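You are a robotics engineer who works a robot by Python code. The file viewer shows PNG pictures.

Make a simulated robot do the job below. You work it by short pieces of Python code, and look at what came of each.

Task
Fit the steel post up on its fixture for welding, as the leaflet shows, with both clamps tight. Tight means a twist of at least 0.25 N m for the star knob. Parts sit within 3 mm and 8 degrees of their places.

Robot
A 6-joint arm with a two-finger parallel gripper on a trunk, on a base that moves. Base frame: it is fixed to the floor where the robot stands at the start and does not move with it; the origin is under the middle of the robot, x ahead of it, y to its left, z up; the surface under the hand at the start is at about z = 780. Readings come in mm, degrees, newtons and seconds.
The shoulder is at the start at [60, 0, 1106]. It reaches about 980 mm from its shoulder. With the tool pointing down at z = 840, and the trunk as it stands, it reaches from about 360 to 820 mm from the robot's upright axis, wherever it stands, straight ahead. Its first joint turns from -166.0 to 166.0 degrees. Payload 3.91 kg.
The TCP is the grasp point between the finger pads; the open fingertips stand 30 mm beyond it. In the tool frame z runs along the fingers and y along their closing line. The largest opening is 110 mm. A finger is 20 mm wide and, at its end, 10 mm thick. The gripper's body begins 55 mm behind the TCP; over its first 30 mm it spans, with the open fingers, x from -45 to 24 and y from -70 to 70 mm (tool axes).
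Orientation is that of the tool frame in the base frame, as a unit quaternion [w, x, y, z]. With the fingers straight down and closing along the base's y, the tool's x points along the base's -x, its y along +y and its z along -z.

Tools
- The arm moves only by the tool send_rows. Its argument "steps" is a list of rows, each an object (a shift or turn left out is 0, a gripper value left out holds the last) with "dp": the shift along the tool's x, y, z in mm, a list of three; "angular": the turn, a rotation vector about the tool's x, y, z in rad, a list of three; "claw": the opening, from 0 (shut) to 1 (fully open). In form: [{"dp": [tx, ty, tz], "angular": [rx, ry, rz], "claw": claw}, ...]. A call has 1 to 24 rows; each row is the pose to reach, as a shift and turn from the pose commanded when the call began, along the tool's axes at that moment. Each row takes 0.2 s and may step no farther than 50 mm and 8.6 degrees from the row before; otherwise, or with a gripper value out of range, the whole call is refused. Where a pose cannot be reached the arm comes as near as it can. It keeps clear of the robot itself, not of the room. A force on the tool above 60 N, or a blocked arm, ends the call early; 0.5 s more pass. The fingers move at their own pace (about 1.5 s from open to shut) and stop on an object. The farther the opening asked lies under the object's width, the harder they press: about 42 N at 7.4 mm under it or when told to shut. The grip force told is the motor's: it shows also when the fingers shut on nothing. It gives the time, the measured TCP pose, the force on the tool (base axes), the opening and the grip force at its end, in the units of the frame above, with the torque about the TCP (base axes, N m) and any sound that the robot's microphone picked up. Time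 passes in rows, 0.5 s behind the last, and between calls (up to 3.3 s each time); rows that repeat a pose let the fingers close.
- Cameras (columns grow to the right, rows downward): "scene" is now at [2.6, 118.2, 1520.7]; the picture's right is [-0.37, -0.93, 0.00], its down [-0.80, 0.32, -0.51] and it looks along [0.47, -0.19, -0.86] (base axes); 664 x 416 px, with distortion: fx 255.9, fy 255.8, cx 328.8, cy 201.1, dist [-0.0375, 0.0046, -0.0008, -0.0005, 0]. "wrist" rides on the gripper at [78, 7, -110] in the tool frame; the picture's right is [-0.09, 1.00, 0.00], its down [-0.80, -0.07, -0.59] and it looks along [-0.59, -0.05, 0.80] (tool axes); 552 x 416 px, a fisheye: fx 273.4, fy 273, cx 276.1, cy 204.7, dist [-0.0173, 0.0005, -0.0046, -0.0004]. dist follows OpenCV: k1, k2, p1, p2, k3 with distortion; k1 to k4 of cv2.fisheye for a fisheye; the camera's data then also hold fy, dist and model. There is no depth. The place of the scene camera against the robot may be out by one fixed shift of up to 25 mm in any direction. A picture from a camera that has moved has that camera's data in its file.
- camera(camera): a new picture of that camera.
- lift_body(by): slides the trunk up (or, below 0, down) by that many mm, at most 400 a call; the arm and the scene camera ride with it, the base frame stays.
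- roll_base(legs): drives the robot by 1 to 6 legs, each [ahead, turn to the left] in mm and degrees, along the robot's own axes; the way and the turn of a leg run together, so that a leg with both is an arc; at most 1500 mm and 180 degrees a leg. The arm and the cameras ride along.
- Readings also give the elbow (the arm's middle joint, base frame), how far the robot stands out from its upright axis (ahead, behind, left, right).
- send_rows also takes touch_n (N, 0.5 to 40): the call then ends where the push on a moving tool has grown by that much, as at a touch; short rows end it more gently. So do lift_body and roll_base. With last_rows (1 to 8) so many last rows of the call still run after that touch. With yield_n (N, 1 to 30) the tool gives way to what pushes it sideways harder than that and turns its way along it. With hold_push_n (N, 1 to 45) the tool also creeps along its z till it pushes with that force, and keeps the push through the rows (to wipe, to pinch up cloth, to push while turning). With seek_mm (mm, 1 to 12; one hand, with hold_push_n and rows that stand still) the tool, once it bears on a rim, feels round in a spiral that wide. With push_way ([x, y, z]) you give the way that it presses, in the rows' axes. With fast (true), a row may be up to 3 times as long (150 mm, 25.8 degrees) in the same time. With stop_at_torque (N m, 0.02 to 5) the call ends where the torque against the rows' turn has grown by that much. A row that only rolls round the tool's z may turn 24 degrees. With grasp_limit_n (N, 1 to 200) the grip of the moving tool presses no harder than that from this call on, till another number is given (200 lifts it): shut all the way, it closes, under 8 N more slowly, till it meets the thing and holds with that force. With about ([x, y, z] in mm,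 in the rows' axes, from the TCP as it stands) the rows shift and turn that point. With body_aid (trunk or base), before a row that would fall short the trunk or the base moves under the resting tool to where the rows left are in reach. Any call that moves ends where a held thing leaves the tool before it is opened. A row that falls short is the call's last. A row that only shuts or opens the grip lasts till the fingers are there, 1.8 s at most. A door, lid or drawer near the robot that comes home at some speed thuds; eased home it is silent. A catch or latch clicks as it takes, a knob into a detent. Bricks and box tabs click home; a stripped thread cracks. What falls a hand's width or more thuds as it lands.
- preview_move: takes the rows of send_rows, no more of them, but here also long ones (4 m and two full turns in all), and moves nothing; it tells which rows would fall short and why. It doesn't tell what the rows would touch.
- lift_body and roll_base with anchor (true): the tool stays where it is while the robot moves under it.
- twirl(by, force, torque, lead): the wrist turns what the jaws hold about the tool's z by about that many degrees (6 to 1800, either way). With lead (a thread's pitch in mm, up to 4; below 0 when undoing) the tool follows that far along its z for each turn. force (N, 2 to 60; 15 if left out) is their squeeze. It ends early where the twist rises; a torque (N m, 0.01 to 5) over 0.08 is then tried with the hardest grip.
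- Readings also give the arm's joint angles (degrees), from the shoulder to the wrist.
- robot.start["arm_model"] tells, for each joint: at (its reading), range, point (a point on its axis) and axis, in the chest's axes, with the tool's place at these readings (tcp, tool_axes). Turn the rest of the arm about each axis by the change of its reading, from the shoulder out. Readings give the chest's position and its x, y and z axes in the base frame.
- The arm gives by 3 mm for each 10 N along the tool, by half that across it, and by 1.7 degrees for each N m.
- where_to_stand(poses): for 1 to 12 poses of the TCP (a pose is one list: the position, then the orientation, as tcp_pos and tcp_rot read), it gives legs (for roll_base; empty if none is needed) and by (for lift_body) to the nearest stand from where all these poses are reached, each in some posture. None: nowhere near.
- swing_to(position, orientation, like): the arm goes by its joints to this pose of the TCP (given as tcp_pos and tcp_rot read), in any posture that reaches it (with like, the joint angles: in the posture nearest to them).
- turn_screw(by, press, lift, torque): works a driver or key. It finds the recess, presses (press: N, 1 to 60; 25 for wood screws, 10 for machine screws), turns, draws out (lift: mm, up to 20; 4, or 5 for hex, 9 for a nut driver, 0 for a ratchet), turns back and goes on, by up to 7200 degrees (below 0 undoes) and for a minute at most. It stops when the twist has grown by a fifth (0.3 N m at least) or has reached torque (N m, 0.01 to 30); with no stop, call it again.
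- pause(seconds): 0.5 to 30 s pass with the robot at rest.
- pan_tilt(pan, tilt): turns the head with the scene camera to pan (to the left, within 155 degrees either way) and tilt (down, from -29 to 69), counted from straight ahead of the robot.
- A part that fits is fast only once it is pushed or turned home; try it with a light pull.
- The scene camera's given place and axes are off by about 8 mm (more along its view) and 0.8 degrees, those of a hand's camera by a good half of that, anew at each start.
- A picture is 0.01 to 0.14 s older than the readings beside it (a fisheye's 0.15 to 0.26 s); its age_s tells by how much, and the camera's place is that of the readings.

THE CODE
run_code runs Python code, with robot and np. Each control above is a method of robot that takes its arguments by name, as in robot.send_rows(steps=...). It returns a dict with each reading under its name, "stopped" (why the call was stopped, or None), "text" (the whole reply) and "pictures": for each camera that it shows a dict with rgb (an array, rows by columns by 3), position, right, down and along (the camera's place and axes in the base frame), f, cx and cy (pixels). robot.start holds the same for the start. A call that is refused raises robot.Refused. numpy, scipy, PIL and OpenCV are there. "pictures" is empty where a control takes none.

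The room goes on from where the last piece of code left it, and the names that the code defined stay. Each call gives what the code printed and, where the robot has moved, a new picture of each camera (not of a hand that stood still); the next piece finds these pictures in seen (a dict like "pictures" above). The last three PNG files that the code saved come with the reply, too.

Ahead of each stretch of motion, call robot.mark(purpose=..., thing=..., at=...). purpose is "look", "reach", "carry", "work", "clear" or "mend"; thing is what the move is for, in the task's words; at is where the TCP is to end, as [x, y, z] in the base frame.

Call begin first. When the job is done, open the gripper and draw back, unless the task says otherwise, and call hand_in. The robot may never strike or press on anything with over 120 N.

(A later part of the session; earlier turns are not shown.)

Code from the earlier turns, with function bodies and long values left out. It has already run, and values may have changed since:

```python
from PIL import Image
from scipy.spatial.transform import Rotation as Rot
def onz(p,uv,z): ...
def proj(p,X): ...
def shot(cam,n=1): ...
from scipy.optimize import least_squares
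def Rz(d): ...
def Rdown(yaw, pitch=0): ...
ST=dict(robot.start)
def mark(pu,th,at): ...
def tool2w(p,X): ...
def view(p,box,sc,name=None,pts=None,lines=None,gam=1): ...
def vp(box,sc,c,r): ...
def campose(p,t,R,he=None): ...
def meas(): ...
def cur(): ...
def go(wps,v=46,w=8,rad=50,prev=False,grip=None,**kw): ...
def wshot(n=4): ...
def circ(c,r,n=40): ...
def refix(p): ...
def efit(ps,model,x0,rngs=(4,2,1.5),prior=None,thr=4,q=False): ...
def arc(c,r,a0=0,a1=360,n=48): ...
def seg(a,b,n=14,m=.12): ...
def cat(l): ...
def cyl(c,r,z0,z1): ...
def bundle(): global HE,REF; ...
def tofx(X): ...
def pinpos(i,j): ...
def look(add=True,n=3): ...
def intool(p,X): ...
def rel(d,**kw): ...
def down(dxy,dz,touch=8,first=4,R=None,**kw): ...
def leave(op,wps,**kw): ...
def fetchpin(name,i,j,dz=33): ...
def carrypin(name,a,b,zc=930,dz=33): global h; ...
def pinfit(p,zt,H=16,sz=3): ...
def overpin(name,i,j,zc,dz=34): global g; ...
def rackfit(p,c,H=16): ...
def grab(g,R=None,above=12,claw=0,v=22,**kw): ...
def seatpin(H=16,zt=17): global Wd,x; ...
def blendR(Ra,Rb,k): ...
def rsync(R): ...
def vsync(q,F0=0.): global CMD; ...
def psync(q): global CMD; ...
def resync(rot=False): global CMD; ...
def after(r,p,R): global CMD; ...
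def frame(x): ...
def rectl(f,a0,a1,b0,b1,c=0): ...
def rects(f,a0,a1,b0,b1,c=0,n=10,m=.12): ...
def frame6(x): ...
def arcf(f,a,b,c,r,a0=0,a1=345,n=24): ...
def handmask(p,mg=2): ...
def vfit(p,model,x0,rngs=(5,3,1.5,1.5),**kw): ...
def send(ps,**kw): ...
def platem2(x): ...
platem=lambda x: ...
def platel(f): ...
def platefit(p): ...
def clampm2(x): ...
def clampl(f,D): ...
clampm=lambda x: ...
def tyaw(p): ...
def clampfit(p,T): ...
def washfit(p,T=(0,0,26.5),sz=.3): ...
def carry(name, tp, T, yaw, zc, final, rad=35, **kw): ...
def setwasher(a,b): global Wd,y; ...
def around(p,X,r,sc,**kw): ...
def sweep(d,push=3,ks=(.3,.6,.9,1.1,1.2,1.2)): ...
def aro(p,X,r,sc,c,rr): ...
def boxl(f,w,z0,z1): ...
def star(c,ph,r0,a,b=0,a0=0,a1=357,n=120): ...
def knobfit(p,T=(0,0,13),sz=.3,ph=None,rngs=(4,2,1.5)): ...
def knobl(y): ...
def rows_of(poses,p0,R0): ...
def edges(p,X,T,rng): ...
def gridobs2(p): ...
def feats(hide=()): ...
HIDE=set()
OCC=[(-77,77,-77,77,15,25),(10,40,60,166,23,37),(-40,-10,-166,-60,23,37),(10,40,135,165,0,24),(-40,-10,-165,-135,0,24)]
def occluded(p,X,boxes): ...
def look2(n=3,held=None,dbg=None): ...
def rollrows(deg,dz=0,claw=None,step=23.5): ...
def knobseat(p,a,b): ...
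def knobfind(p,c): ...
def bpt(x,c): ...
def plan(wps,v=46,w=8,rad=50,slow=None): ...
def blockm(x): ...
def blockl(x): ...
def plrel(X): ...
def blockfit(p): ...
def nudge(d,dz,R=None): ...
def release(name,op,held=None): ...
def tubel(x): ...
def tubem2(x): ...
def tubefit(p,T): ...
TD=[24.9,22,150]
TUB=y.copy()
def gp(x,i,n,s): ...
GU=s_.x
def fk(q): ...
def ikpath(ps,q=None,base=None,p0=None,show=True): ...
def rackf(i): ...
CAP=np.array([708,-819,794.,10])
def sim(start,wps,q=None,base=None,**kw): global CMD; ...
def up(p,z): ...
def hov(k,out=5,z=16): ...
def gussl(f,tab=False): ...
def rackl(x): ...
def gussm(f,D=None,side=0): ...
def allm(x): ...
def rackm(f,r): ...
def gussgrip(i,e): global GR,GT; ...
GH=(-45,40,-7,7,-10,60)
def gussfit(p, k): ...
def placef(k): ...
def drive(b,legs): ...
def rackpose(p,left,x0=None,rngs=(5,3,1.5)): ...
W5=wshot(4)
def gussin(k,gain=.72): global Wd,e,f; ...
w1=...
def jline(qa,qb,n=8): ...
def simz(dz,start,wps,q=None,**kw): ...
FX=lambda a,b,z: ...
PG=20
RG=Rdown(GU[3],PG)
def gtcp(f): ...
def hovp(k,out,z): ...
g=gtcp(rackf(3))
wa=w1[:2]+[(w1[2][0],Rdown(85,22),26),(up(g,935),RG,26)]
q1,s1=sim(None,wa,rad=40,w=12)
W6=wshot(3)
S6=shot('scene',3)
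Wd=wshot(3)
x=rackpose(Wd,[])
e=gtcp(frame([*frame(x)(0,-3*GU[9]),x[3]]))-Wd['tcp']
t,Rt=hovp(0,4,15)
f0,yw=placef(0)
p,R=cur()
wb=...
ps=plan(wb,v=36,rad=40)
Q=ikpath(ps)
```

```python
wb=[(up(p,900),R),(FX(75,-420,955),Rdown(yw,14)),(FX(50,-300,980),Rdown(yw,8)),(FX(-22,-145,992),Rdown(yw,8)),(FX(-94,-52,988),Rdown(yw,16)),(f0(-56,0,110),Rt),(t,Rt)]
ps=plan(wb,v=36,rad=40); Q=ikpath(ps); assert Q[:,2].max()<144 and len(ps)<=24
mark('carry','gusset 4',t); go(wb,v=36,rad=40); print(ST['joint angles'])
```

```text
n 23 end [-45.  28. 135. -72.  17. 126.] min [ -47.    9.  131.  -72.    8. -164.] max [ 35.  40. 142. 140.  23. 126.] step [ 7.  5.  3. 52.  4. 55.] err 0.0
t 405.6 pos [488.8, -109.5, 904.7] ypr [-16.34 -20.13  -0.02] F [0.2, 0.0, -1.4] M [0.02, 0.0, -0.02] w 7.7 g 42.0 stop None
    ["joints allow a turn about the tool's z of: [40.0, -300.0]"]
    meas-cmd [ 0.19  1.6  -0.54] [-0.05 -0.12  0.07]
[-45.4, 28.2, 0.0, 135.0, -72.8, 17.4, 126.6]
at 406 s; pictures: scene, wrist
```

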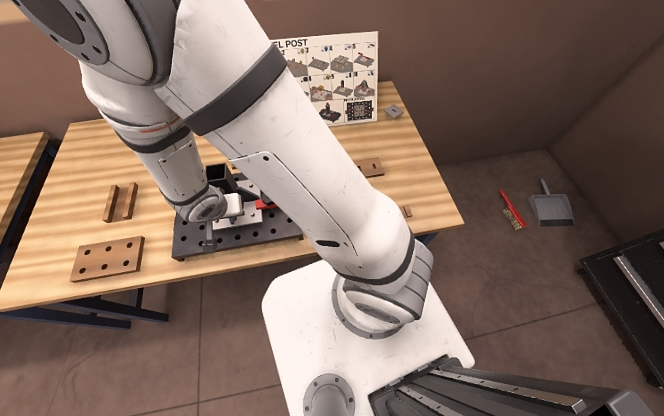

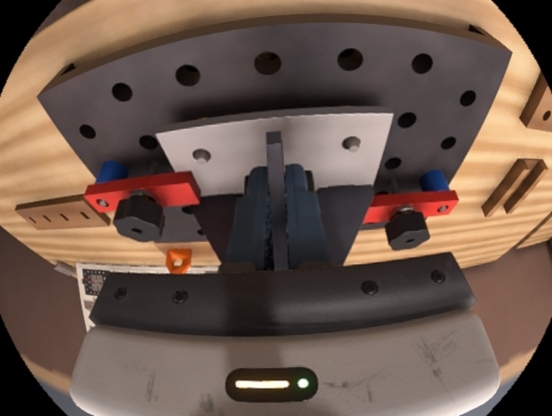

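```python
Wc=look2(held=GH,dbg='d.png'); f,e=gussfit(Wc,0)
```

```text
look2 n 296 res 0.12 d [-1.13 -0.85  0.46 -0.01 -0.11  0.02] fx [-63.76   0.37  81.  ] ypr [-16.32 -20.21  -0.02]
slip [ 0.21 -0.14 -2.73] tab error (in,side,up) [-4.75  0.24 15.03] angles [-2.78 -0.03 -0.22]
at 406 s; pictures: d.png
```

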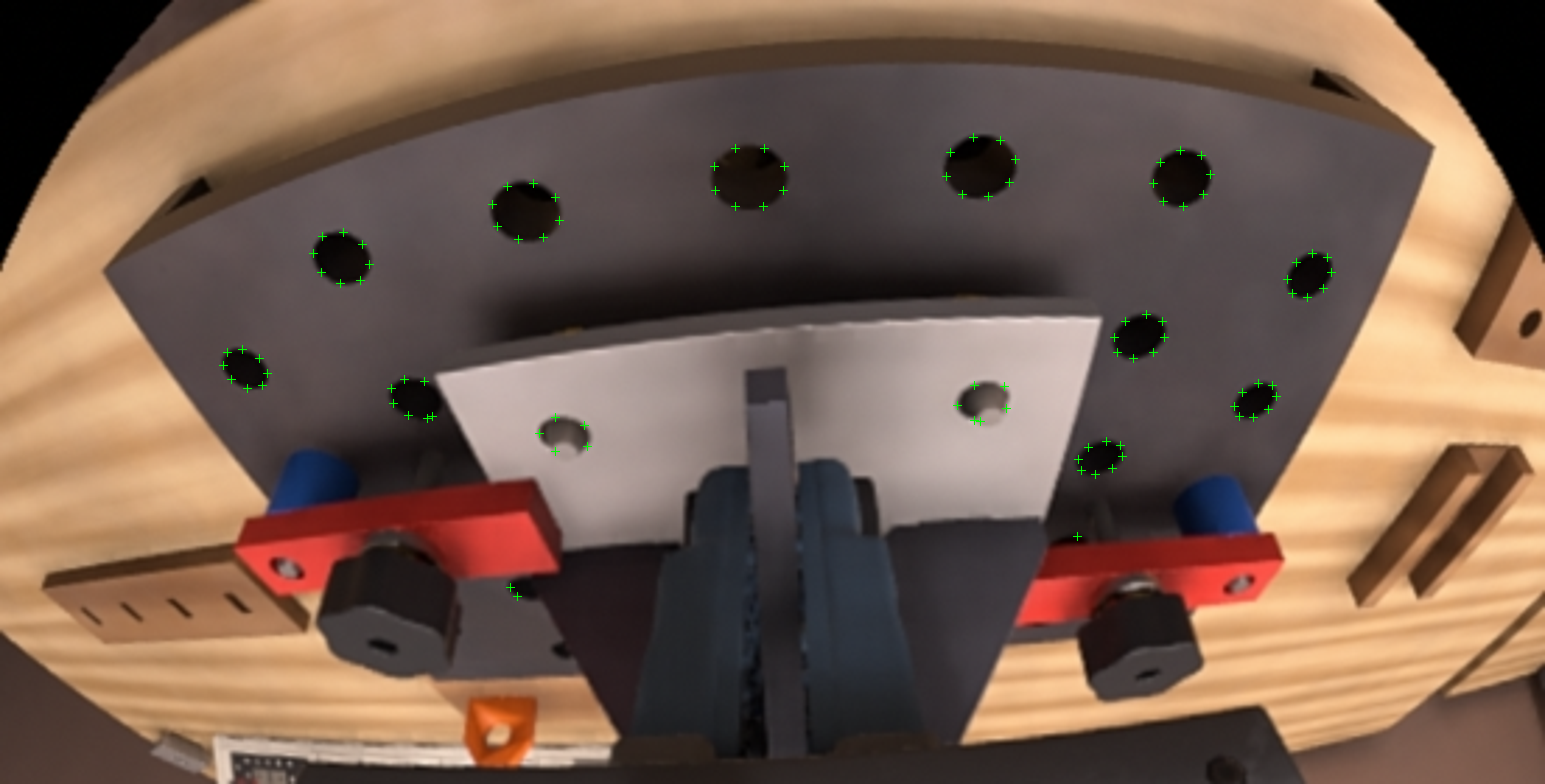

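```python
def gussfit(p,k):
    M=p['R']@GR; o=tool2w(p,GT)
    mk=lambda z:(lambda a,b,c=0:o+M@(Rot.from_rotvec(np.radians([z[2],0,0])).apply([a,b,c])+[z[0],z[1],0]))
    z=vfit(p,lambda z:gussm(mk(z)),[0,0,0],(1.5,1.2),thr=3,prior=[3,3,20],q=True); f=mk(z)
    f0,yw=placef(k); e=(f(-22.4,0,-4)-f0(-22.4,0,-4))@Rz(yw); ang=np.degrees(Rot.from_matrix(Rz(yw).T@M).as_rotvec())+[z[2],0,0]
    print('slip',z,'tab error (in,side,up)',e,'angles',ang); return f,e
W8=Wc
f,e=gussfit(Wc,0)
mark('carry','gusset 4',hovp(0,0,0)[0]); gussin(0)
```

```text
slip [ 0.22 -0.15 -2.95] tab error (in,side,up) [-4.74  0.21 15.03] angles [-3.   -0.03 -0.22]
t 406.6 pos [490.8, -109.9, 902.4] ypr [-16.24 -20.11   0.08] F [0.1, 0.4, -1.0] M [0.02, 0.05, 0.0] w 7.7 g 41.1 stop None
    ["joints allow a turn about the tool's z of: [40.0, -300.0]"]
    meas-cmd [-0.1   1.56  0.77] [ 0.05 -0.1   0.18]
look2 n 297 res 0.12 d [ 0.43 -0.11 -0.2  -0.08 -0.04 -0.04] fx [-60.42   1.69  78.05] ypr [-16.29 -20.21  -0.07]
slip [ 0.2  -0.13 -3.06] tab error (in,side,up) [-1.44  1.53 12.07] angles [-3.15 -0.03 -0.2 ]
t 408.3 pos [492.5, -113.0, 890.8] ypr [-16.26 -20.1    0.2 ] F [0.1, 0.5, -0.9] M [-0.01, 0.0, 0.0] w 7.7 g 42.4 stop stopped in row 5: the force on the tool changed by as much as was asked; the commanded pose now lies on the row's line, as far along as the tool got
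    ["joints allow a turn about the tool's z of: [40.0, -300.0]", "stopped in row 5: the force on the tool changed by as much as was asked; the commanded pose now lies on the row's line, as far along as the tool got"]
look2 n 288 res 0.12 d [-0.02  0.44 -0.95 -0.13  0.02 -0.06] fx [-58.52  -0.42  65.7 ] ypr [-16.24 -20.22  -0.09]
slip [0.24 0.   0.96] tab error (in,side,up) [ 0.54 -0.17 -0.28] angles [ 0.85 -0.04 -0.16]
at 408 s; pictures: scene, wrist
```

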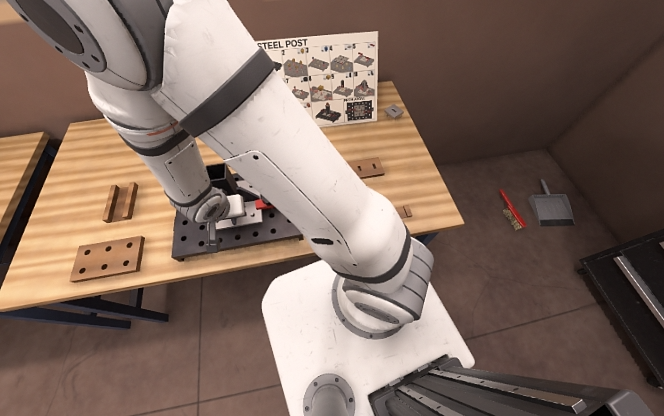

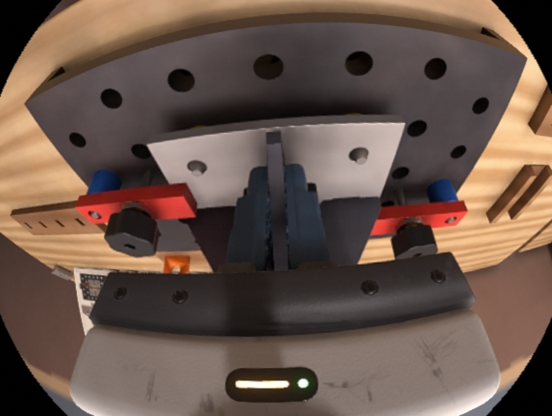

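```python
Wr=release('gusset 4',22,GH); HIDE.add(1); OCC.append((-74,-25,-5,5,24.5,70))
S7=shot('scene',6)
print('CAP',CAP)
```

```text
t 408.9 pos [492.7, -112.9, 890.6] ypr [-16.26 -20.1    0.2 ] F [0.4, 0.5, 0.4] M [-0.01, -0.03, -0.01] w 22.5 g 0.1 stop None
    ['mean force: [0.05, -0.33, -0.67]', "joints allow a turn about the tool's z of: [40.0, -300.0]"]
    meas-cmd [ 0.2  0.1 -0.2] [ 0.11 -0.07  0.12]
look2 n 288 res 0.13 d [-0.16  0.44 -0.77 -0.12  0.   -0.09] fx [-58.49  -0.31  65.67] ypr [-16.27 -20.24  -0.08]
CAP [ 708. -819.  794.   10.]
at 409 s; pictures: scene, wrist
```

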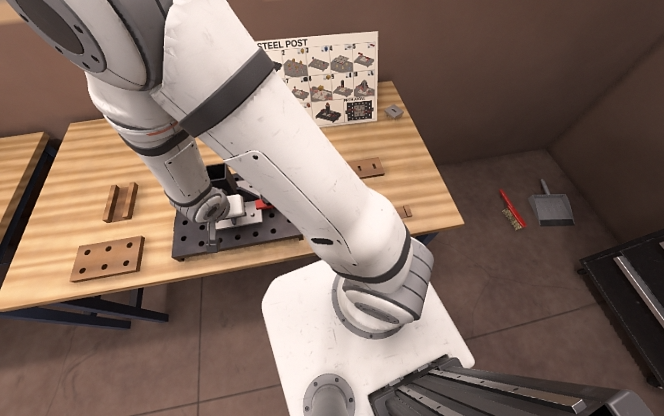

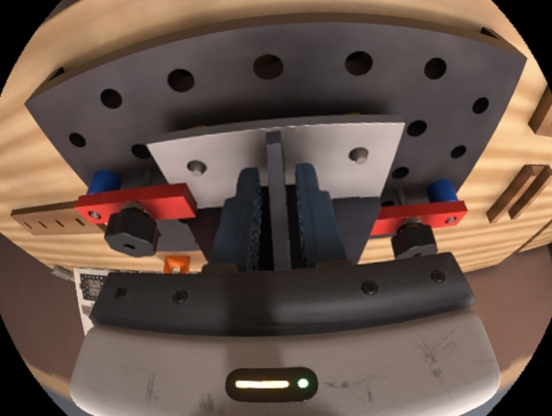

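```python
capl=lambda x,w=28,t=8:boxl(frame(x[:4]),w,0,-t)+[rectl(frame(x[:4]),-10.5,10.5,-4,4,0)]
ims=[np.vstack([around(p,CAP[:3],32,7),around(p,CAP[:3],32,7,lines=capl(CAP))]) for p in(W5,W6,S7)]
Image.fromarray(np.hstack(ims)).save('a.png')
view(W6,(200,190,490,290),5,'b.png')
view(S6,(250,25,385,135),9,'c.png')
```

```text
at 409 s; pictures: a.png, b.png, c.png
```

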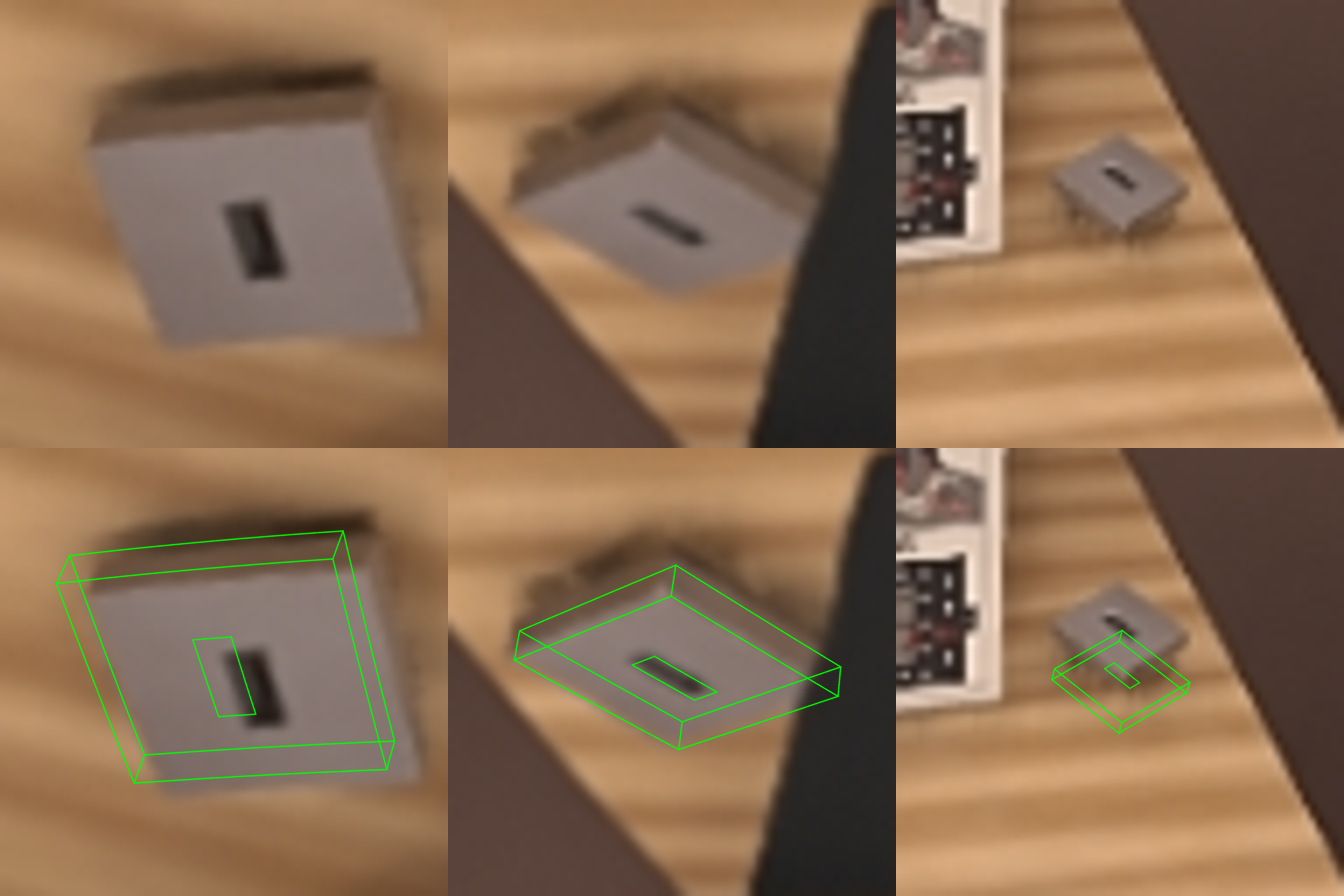

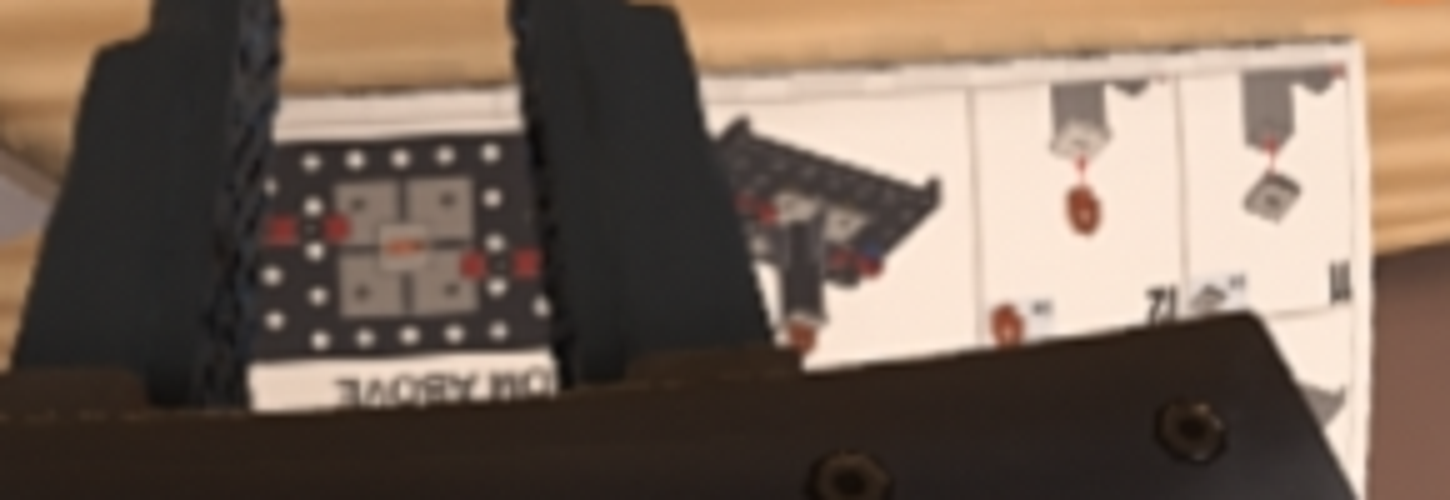

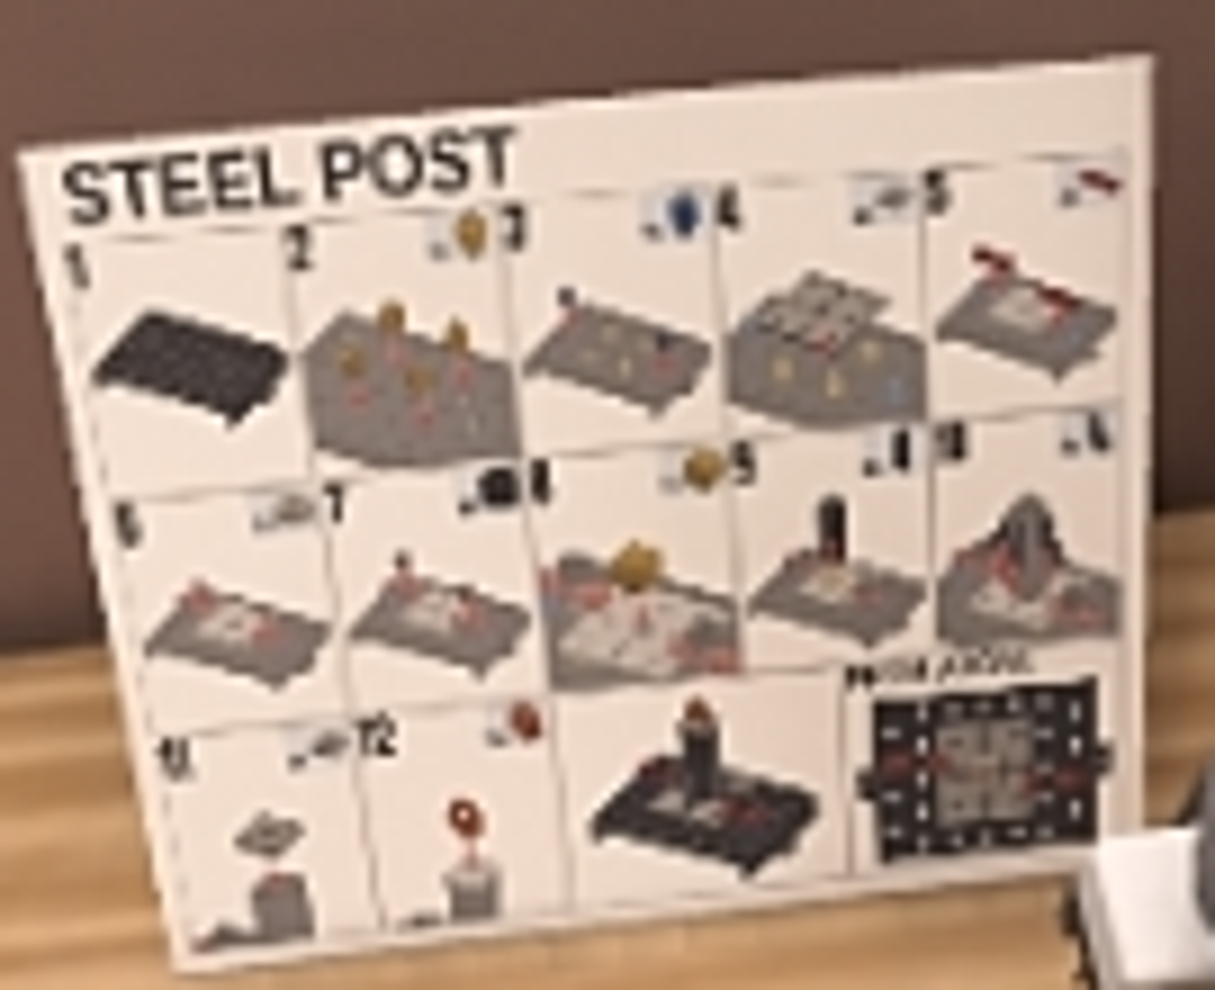

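```python
def capm(x,w=28,sl=(10.5,3.8)):
    f=frame(x[:4]); return cat([rects(f,-w,w,-w,w,0,12),rects(f,-sl[0],sl[0],-sl[1],sl[1],0,6,.25)])
for p in(W5,W6):
    x=vfit(p,lambda z:capm([z[0],z[1],794,z[2]]),[709,-815,10],(7,4,2,1.5),thr=2)
    x=vfit(p,capm,[x[0],x[1],794,x[2]],(2,1.5),thr=2)
    print(p['position'])
```

```text
efit [ 710.62 -812.57   10.51] res 0.31 n [72]
efit [ 705.04 -810.95  799.43   10.7 ] res 0.12 n [72]
[ 444.13 -729.08 1055.88]
efit [ 705.2  -819.2     9.63] res 0.13 n [53]
efit [ 698.2  -812.65  798.98   10.14] res 0.12 n [58]
[ 392.15 -554.89 1003.23]
at 409 s; pictures: none, as the robot has not moved
```

```python
def mfit(ps,model,x0,rngs=(4,3,2,1.5),thr=2,prior=None):
    x=np.array(x0,float); x00=x.copy(); pr=np.zeros(len(x)) if prior is None else np.array(prior,float)
    for rng in rngs:
        E=[]
        for p in ps:
            X,T=model(x); e,n,g=edges(p,X,T,rng); m=handmask(p); u=np.round(proj(p,X)).astype(int)
            k=(m[np.clip(u[:,1],0,415),np.clip(u[:,0],0,551)]==0)&(g>thr); E.append((e,n,k))
        s=least_squares(lambda x:np.concatenate([((proj(p,model(x)[0])-e)*n).sum(1)[k] for p,(e,n,k) in zip(ps,E)]+[(x-x00)*pr]),x,loss='soft_l1',f_scale=.5); x=s.x
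    print('mfit',x,'res',np.median(np.abs(s.fun)).round(2),[int(k.sum()) for e,n,k in E]); return x
x=mfit([W5,W6],lambda z:capm(z,z[4]),[707,-814,796,10.3,28])
ims=[around(p,CAP[:3],32,8,lines=capl(x,x[4])) for p in(W5,W6)]
Image.fromarray(np.hstack(ims)).save('a.png')
CAP=np.array([707,-814,795,10.3])
RC=Rdown(CAP[3],20); gc=frame(CAP)(-8,0,18)
p,R=cur()
wc=[(FX(-84,-3,968),R,22),(FX(-90,-75,1005),Rdown(-14,14),30),(FX(-10,-190,1005),Rdown(-10,8),60),(FX(150,-470,970),Rdown(3,14),78),(gc+[-14,0,55],RC,78)]
ps=plan(wc,rad=40); Q=ikpath(ps)
for (p_,R_,c),q in zip(ps,Q[1:]): print(tofx(p_).round(),c,'tip',tofx(p_+R_@[-10,0,30]).round(),'body',tofx(p_+R_@[-45,70,-55]).round(),q.round())
```

```text
mfit [ 705.69 -811.21  798.81   10.87   28.14] res 0.14 [72, 33]
n 24 end [ 41.  63.  64.  24.  44. -73.] min [-47.   5.  64. -80.  17. -73.] max [ 41.  63. 143.  25.  44. 133.] step [ 9.  7.  9. 16.  3. 20.] err 0.0
[-67.  -1.  91.] 22 tip [-47.  -1.  66.] body [-43.  69. 158.] [-46.  26. 135. -69.  18. 123.]
[-80.  -8. 132.] 22 tip [-60.  -8. 108.] body [-56.  62. 200.] [-47.  19. 137. -54.  21. 108.]
[-87. -39. 162.] 30 tip [-69. -39. 137.] body [-61.  31. 228.] [-44.  12. 140. -38.  22.  88.]
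[-82. -80. 178.] 60 tip [-65. -80. 151.] body [-54.  -9. 242.] [-36.   6. 143. -26.  23.  68.]
[ -59. -119.  181.] 60 tip [ -44. -118.  153.] body [-31. -47. 244.] [-27.   5. 143. -17.  23.  49.]
[ -34. -156.  181.] 60 tip [ -19. -155.  153.] body [ -5. -83. 243.] [-18.   6. 142. -10.  23.  32.]
[  -9. -193.  180.] 60 tip [   5. -192.  151.] body [  20. -120.  240.] [ -9.   7. 140.  -5.  25.  18.]
[  14. -232.  176.] 78 tip [  28. -230.  148.] body [  40. -157.  237.] [ -1.   9. 139.  -1.  23.   5.]
[  36. -270.  171.] 78 tip [  51. -268.  143.] body [  59. -196.  233.] [  6.  11. 137.   3.  22.  -8.]
[  58. -309.  166.] 78 tip [  73. -306.  138.] body [  77. -234.  228.] [ 13.  14. 134.   7.  22. -20.]
[  80. -348.  161.] 78 tip [  96. -344.  134.] body [  96. -272.  224.] [ 19.  17. 131.  11.  22. -32.]
[ 102. -387.  156.] 78 tip [ 118. -382.  129.] body [ 115. -311.  220.] [ 24.  20. 126.  15.  24. -42.]
[ 125. -425.  151.] 78 tip [ 140. -421.  124.] body [ 134. -349.  215.] [ 28.  24. 121.  18.  25. -50.]
[ 148. -463.  144.] 78 tip [ 164. -457.  118.] body [ 154. -387.  209.] [ 32.  28. 115.  20.  28. -58.]
[ 177. -494.  130.] 78 tip [ 193. -488.  103.] body [ 180. -418.  195.] [ 35.  33. 108.  22.  29. -63.]
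[ 208. -521.  112.] 78 tip [ 224. -514.   86.] body [ 208. -446.  177.] [ 36.  39. 101.  23.  31. -66.]
[ 238. -548.   93.] 78 tip [ 255. -541.   68.] body [ 236. -473.  159.] [ 38.  45.  93.  24.  34. -69.]
[ 269. -575.   75.] 78 tip [ 286. -568.   50.] body [ 264. -501.  142.] [ 39.  51.  83.  25.  37. -71.]
[ 292. -596.   61.] 78 tip [ 310. -588.   36.] body [ 285. -522.  128.] [ 40.  56.  75.  25.  40. -72.]
[ 306. -608.   53.] 78 tip [ 324. -600.   28.] body [ 297. -535.  120.] [ 40.  59.  70.  24.  42. -73.]
[ 314. -615.   48.] 78 tip [ 332. -607.   23.] body [ 305. -542.  115.] [ 41.  61.  67.  24.  43. -73.]
[ 319. -619.   46.] 78 tip [ 336. -611.   21.] body [ 309. -546.  113.] [ 41.  62.  65.  24.  44. -73.]
[ 322. -622.   44.] 78 tip [ 339. -613.   19.] body [ 312. -549.  111.] [ 41.  63.  64.  24.  44. -73.]
[ 322. -622.   44.] 78 tip [ 339. -613.   19.] body [ 312. -549.  111.] [ 41.  63.  64.  24.  44. -73.]
at 409 s; pictures: a.png
```

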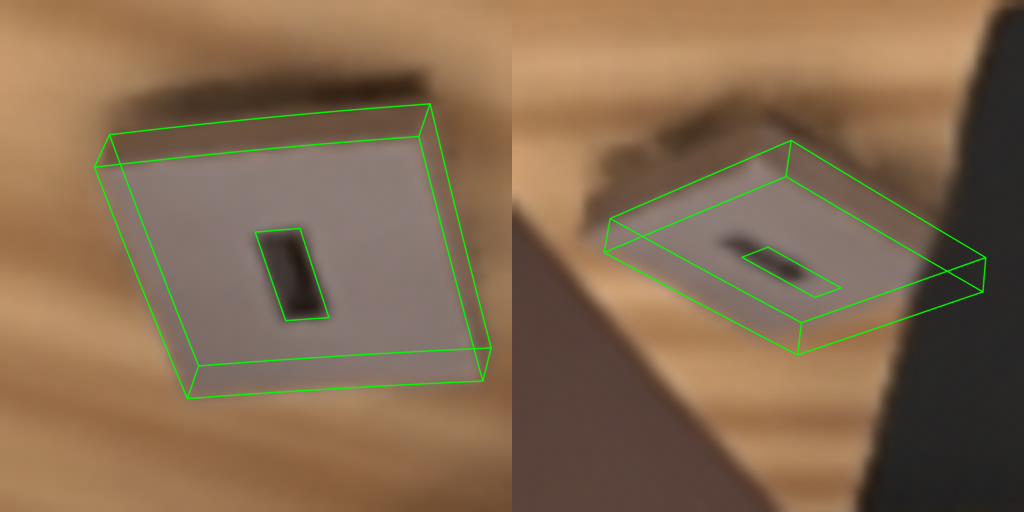

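```python
CAP=np.array([704,-813,797,10.5]); RC=Rdown(CAP[3],20); gc=frame(CAP)(-8,0,18)
wc=[(FX(-84,-3,968),R,22),(FX(-90,-75,1005),Rdown(-14,14),22),(FX(-10,-190,1005),Rdown(-10,8),22),(FX(150,-470,970),Rdown(3,14),78),(gc+[-12,-2,48],RC,78)]
mark('reach','cap plate',gc); go(wc,rad=40)
```

```text
t 413.9 pos [683.2, -816.2, 862.9] ypr [ 10.57 -19.96  -0.46] F [0.5, 0.5, 0.1] M [0.0, 0.02, -0.02] w 78.1 g 0.1 stop None
    ["joints allow a turn about the tool's z of: [240.0, -100.0]"]
    meas-cmd [-0.93  0.26 -0.1 ] [-0.43 -0.04 -0.09]
at 414 s; pictures: scene, wrist
```

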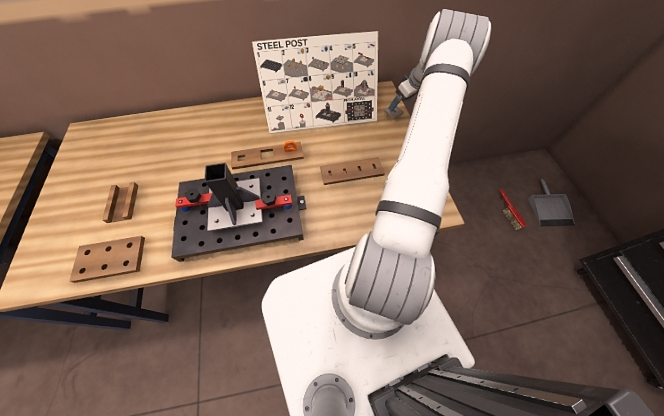

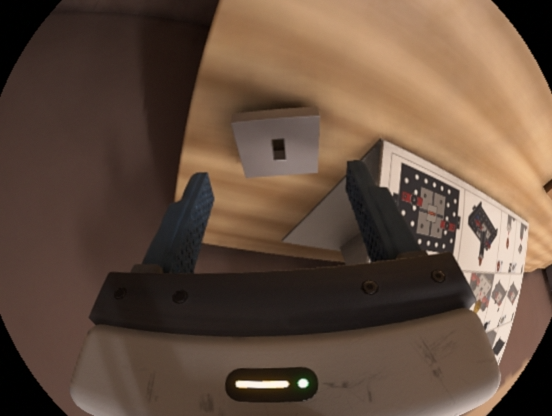

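```python
W9=wshot(4)
x=vfit(W9,lambda z:capm([z[0],z[1],797,z[2]]),[CAP[0],CAP[1],CAP[3]],(10,6,3),thr=2)
x=vfit(W9,capm,[x[0],x[1],797,x[2]],(3,2,1.5),thr=2)
Image.fromarray(np.hstack([around(W9,x[:3],80,4.5),around(W9,x[:3],80,4.5,lines=capl(x))])).save('a.png')
```

```text
efit [ 706.04 -811.73   10.11] res 0.27 n [72]
efit [ 705.29 -811.83  797.76   10.17] res 0.26 n [71]
at 414 s; pictures: a.png
```

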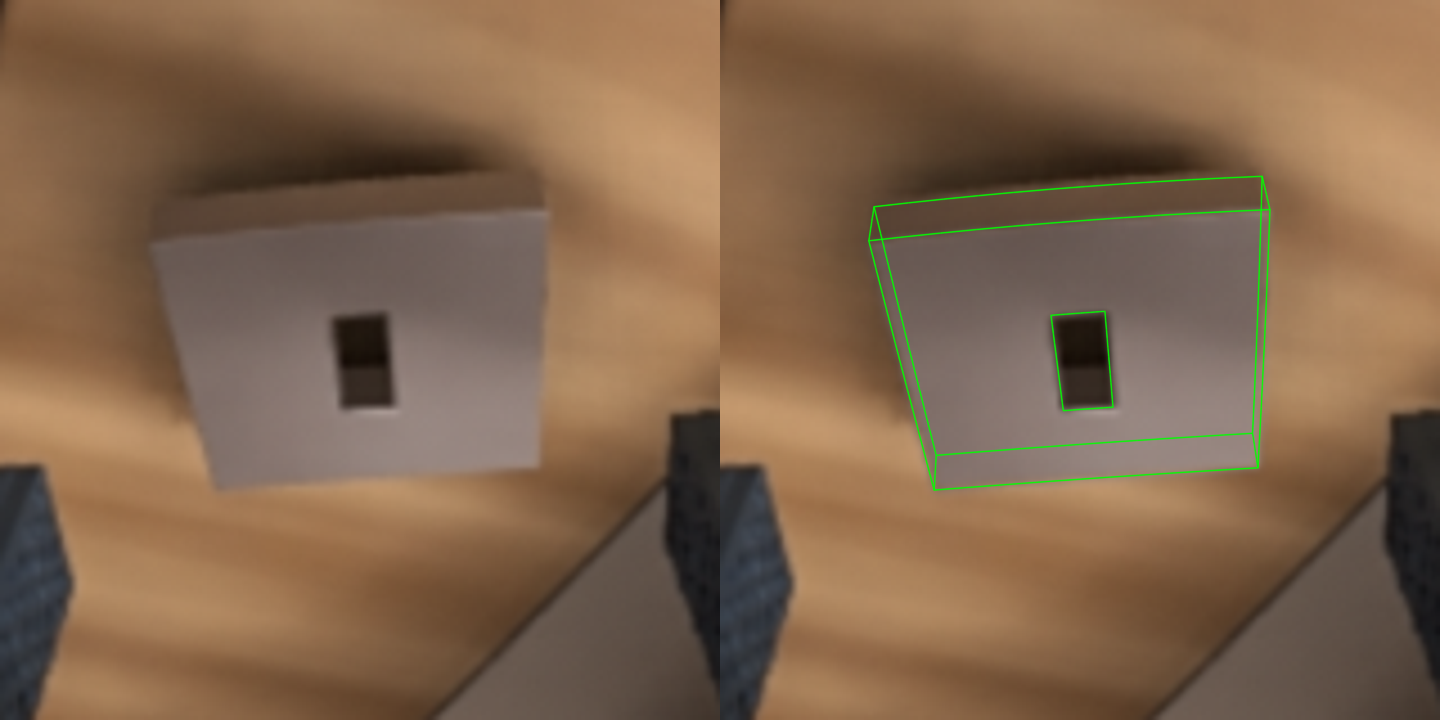

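```python
S8=shot('scene',6)
print(onz(W9,[382,141],779.3))
CAP=x.copy(); RC=Rdown(CAP[3],20); gc=frame(CAP)(-7.5,0,17)
psync(W9); go([(gc+[-2,0,14],RC,70),(gc,RC)],v=22,rad=8)
```

```text
[ 704.64 -727.1   779.3 ]
t 415.3 pos [698.0, -814.2, 816.8] ypr [ 10.03 -20.34  -0.05] F [0.1, 0.0, 0.1] M [0.02, -0.01, 0.02] w 69.8 g 0.1 stop None
    ["joints allow a turn about the tool's z of: [240.0, -100.0]"]
    meas-cmd [ 0.09 -1.04  2.04] [ 0.01 -0.34 -0.16]
at 415 s; pictures: scene, wrist
```

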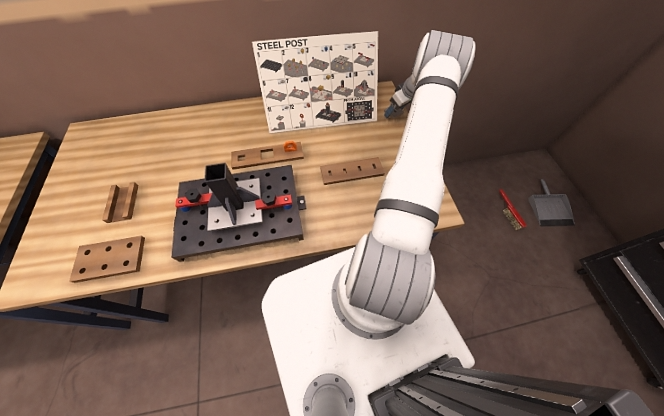

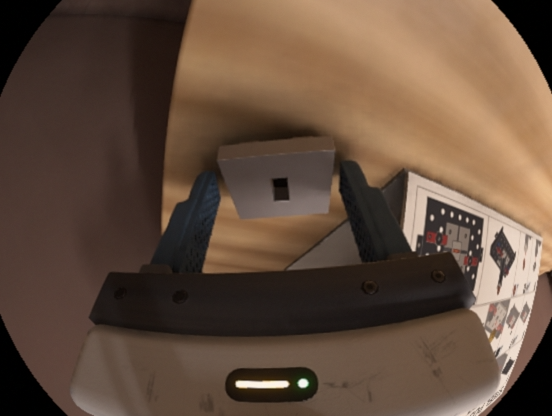

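```python
W10=wshot(4)
x=vfit(W10,capm,CAP,(5,3,2,1.5),thr=2); print('cap in tool',intool(W10,x[:3]),'e',frame(x)(-7.5,0,17)-W10['tcp'])
Image.fromarray(np.hstack([around(W10,x[:3],100,3.6),around(W10,x[:3],100,3.6,lines=capl(x))])).save('a.png')
view(S8,(160,130,320,270),7,'b.png',gam=.7)
```

```text
efit [ 704.46 -811.87  798.53   10.68] res 0.25 n [71]
cap in tool [ 0.01  1.19 19.48] e [-0.91  0.94 -1.27]
at 415 s; pictures: a.png, b.png
```

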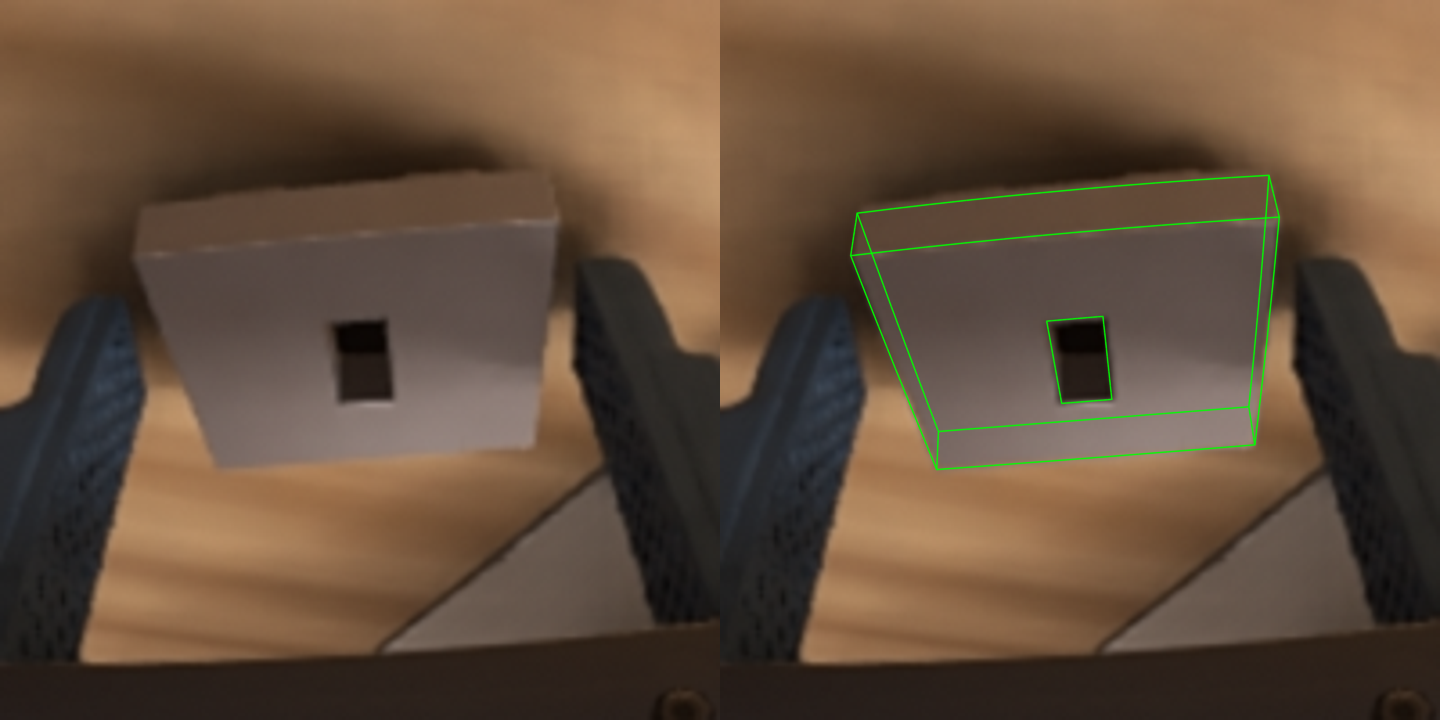

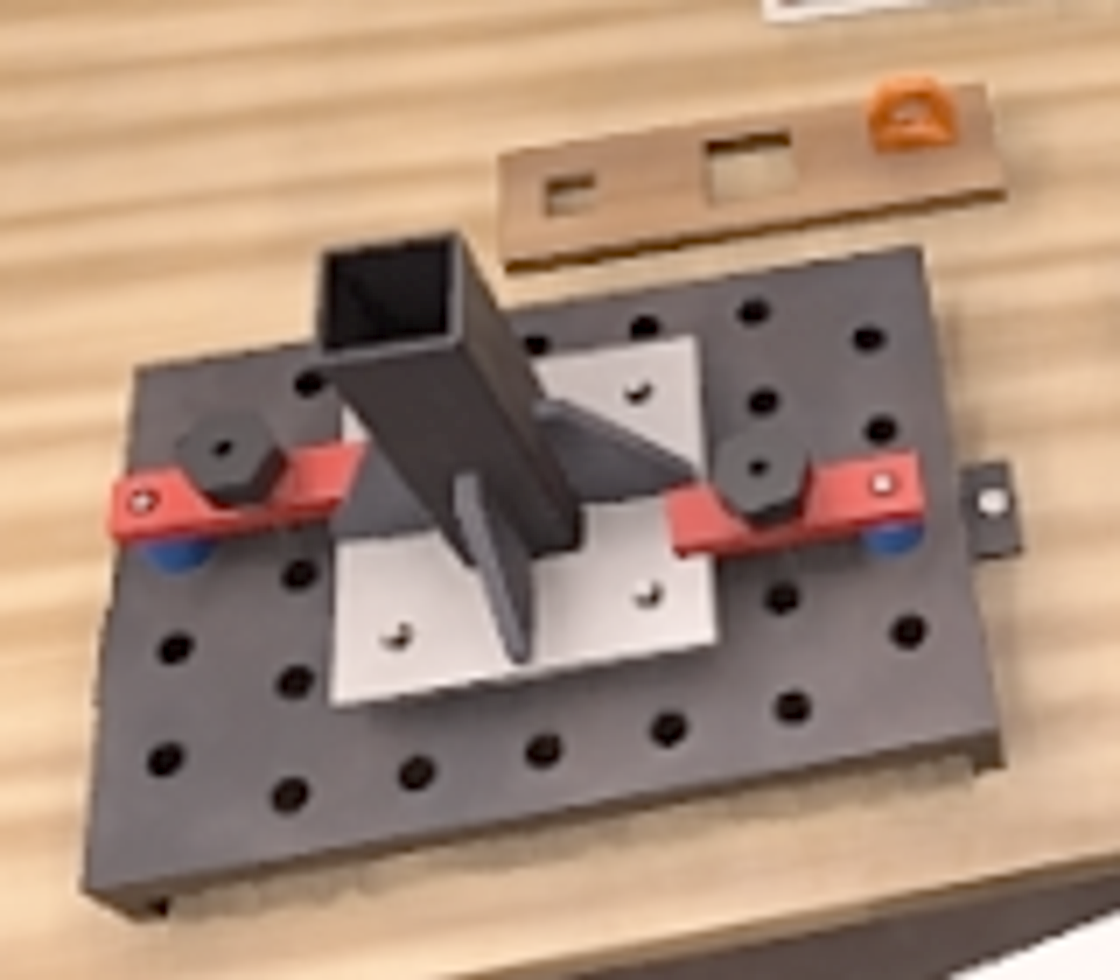

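```python
p,R=cur(); send([(p,R,0)])
W11=wshot(4); print('TUB',TUB,TD)
xc=vfit(W11,lambda z:capm(z,28,(10.5,4.3)),x,(4,3,2,1.5),thr=2); print('cap in tool',intool(W11,xc[:3]),tyaw(W11))
```

```text
t 416.4 pos [698.4, -814.7, 816.7] ypr [ 10.01 -20.24   0.08] F [0.4, 0.3, -0.3] M [0.0, -0.01, -0.02] w 55.9 g 42.0 stop None
    ['mean force: [-0.02, -0.11, 0.08]', "joints allow a turn about the tool's z of: [240.0, -100.0]"]
    meas-cmd [ 0.43 -0.81  0.51] [ 0.11 -0.13 -0.1 ]
TUB [ 547.97 -129.38  997.89  -16.41   -0.24    0.11] [24.9, 22, 150]
efit [ 707.55 -813.05  798.4     9.53] res 0.13 n [48]
cap in tool [-2.39  0.03 20.38] 9.982388312123561
at 416 s; pictures: scene, wrist
```

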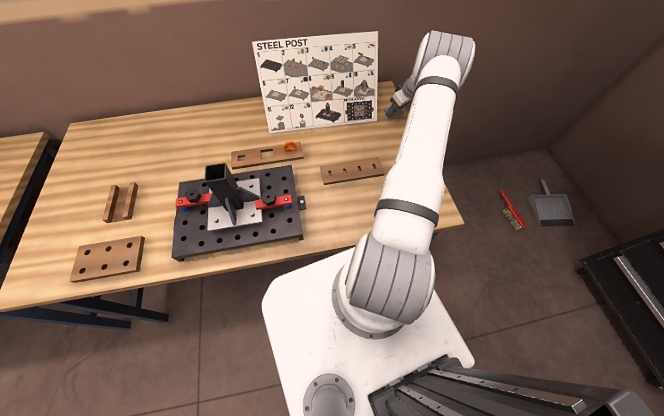

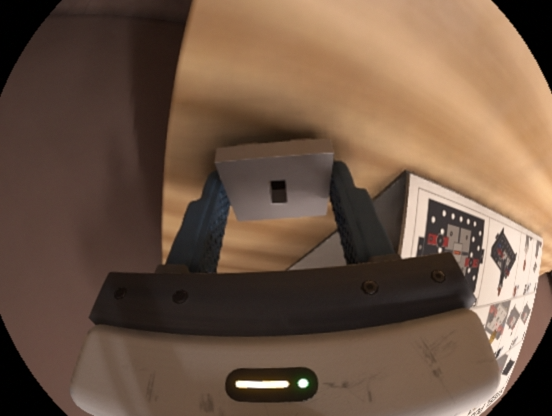

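```python
def capm6(x,t=None):
    f=frame6(x[:6]); L=[rects(f,-28,28,-28,28,0,14),rects(f,-10.7,10.7,-4.3,4.3,0,6,.25)]
    if t is not None: L.append(seg(f(-28,-28,-t),f(-28,28,-t),14))
    return cat(L)
x6=vfit(W11,lambda z:capm6(z,z[6]),[*xc,0,0,8.5],(2,1.5,1.5),thr=2)
CT=intool(W11,xc[:3]); CR=W11['R'].T@Rz(tyaw(W11))
yc=TUB[3]+90; Rt=Rz(yc)@CR.T; tf=TUB[:3]+[0,0,8.5]-Rt@CT; t=tf+[0,0,27]
p,R=cur()
wd=[(p+[-3,0,60],R),(np.array([625,-680,1000.]),Rdown(25,20)),(np.array([560,-300,1082.]),Rdown(62,20)),(t+[0,-8,26],Rt),(t,Rt)]
ps=plan(wd,rad=40); Q=ikpath(ps); print(t,np.array([q[0] for q in ps[-9:]]).round())
assert Q[:,2].max()<143 and np.abs(Q[:,5]).max()<160 and Q[:,4].min()>15 and np.abs(x6[4:6]).max()<3
mark('carry','cap plate',tf); go(wd,rad=40)
```

```text
efit [ 705.75 -813.29  799.84    9.74    0.08    0.72    8.5 ] res 0.13 n [53]
n 23 end [-23.  13. 124.  30.  35. -80.] min [-23.   8.  60.  24.  35. -93.] max [ 40.  69. 125.  30.  44. -72.] step [6. 7. 8. 1. 2. 5.] err 0.0
[ 545.37 -138.31 1051.69] [[ 559. -288. 1080.]
 [ 555. -243. 1080.]
 [ 550. -199. 1079.]
 [ 547. -166. 1077.]
 [ 546. -147. 1071.]
 [ 545. -141. 1062.]
 [ 545. -139. 1055.]
 [ 545. -138. 1052.]
 [ 545. -138. 1052.]]
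t 421.1 pos [544.1, -136.5, 1051.4] ypr [ 73.26 -20.12  -0.17] F [0.0, -0.5, -2.7] M [-0.04, 0.01, 0.01] w 55.9 g 41.5 stop None
    ["joints allow a turn about the tool's z of: [250.0, -90.0]"]
    meas-cmd [-1.27  1.81 -0.29] [-0.19 -0.13 -0.4 ]
at 421 s; pictures: scene, wrist
```

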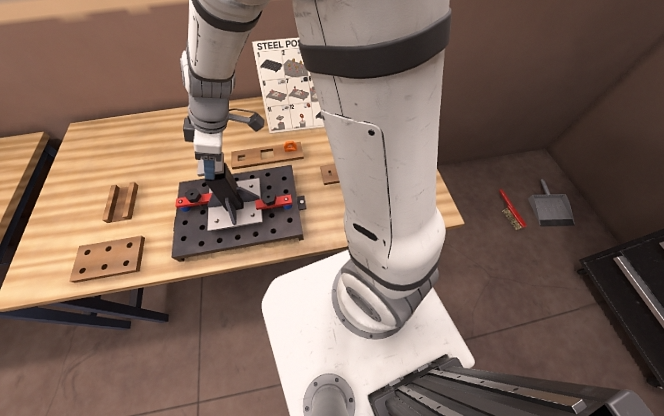

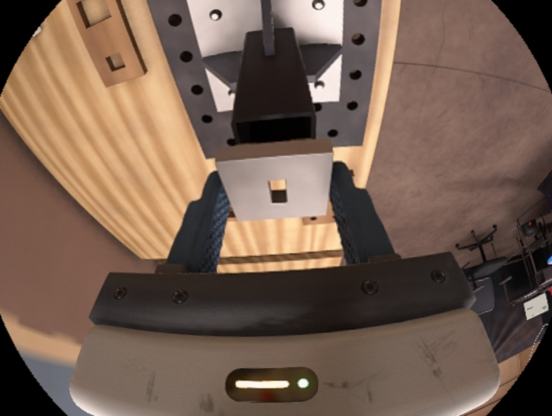

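```python
W12=wshot(8)
c0=tool2w(W12,CT)
y6=vfit(W12,lambda z:capm6(z,z[6]),[*c0,tyaw(W12),0,0,8.5],(2,1.5,1.5),thr=2); print('cap in tool',intool(W12,y6[:3]),'before',intool(W11,x6[:3]),CT)
y4=vfit(W12,lambda z:capm6([*z[:4],0,0],z[4]),[*c0,tyaw(W12),8.5],(2,1.5,1.5),thr=2); print('cap in tool',intool(W12,y4[:3]))
ft=frame([*TUB[:3],yc])
tl=lambda ft:[rectl(ft,-25,25,-25,25,0),rectl(ft,-22,22,-22,22,0),rectl(ft,-25,25,-25,25,-150)]
box=(195,10,355,230)
Image.fromarray(np.hstack([view(W12,box,4.5,gam=.5),view(W12,box,4.5,gam=.5,lines=tl(ft)+capl(y4,28,y4[4]))])).save('a.png')
```

```text
efit [ 546.11 -129.63 1034.41   72.52   -0.28    0.2     9.96] res 0.19 n [67]
cap in tool [-0.87  0.1  18.42] before [-1.18  0.11 18.41] [-2.39  0.03 20.38]
efit [ 546.27 -129.36 1034.18   72.74   10.  ] res 0.23 n [67]
cap in tool [-1.08  0.02 18.74]
at 421 s; pictures: a.png
```

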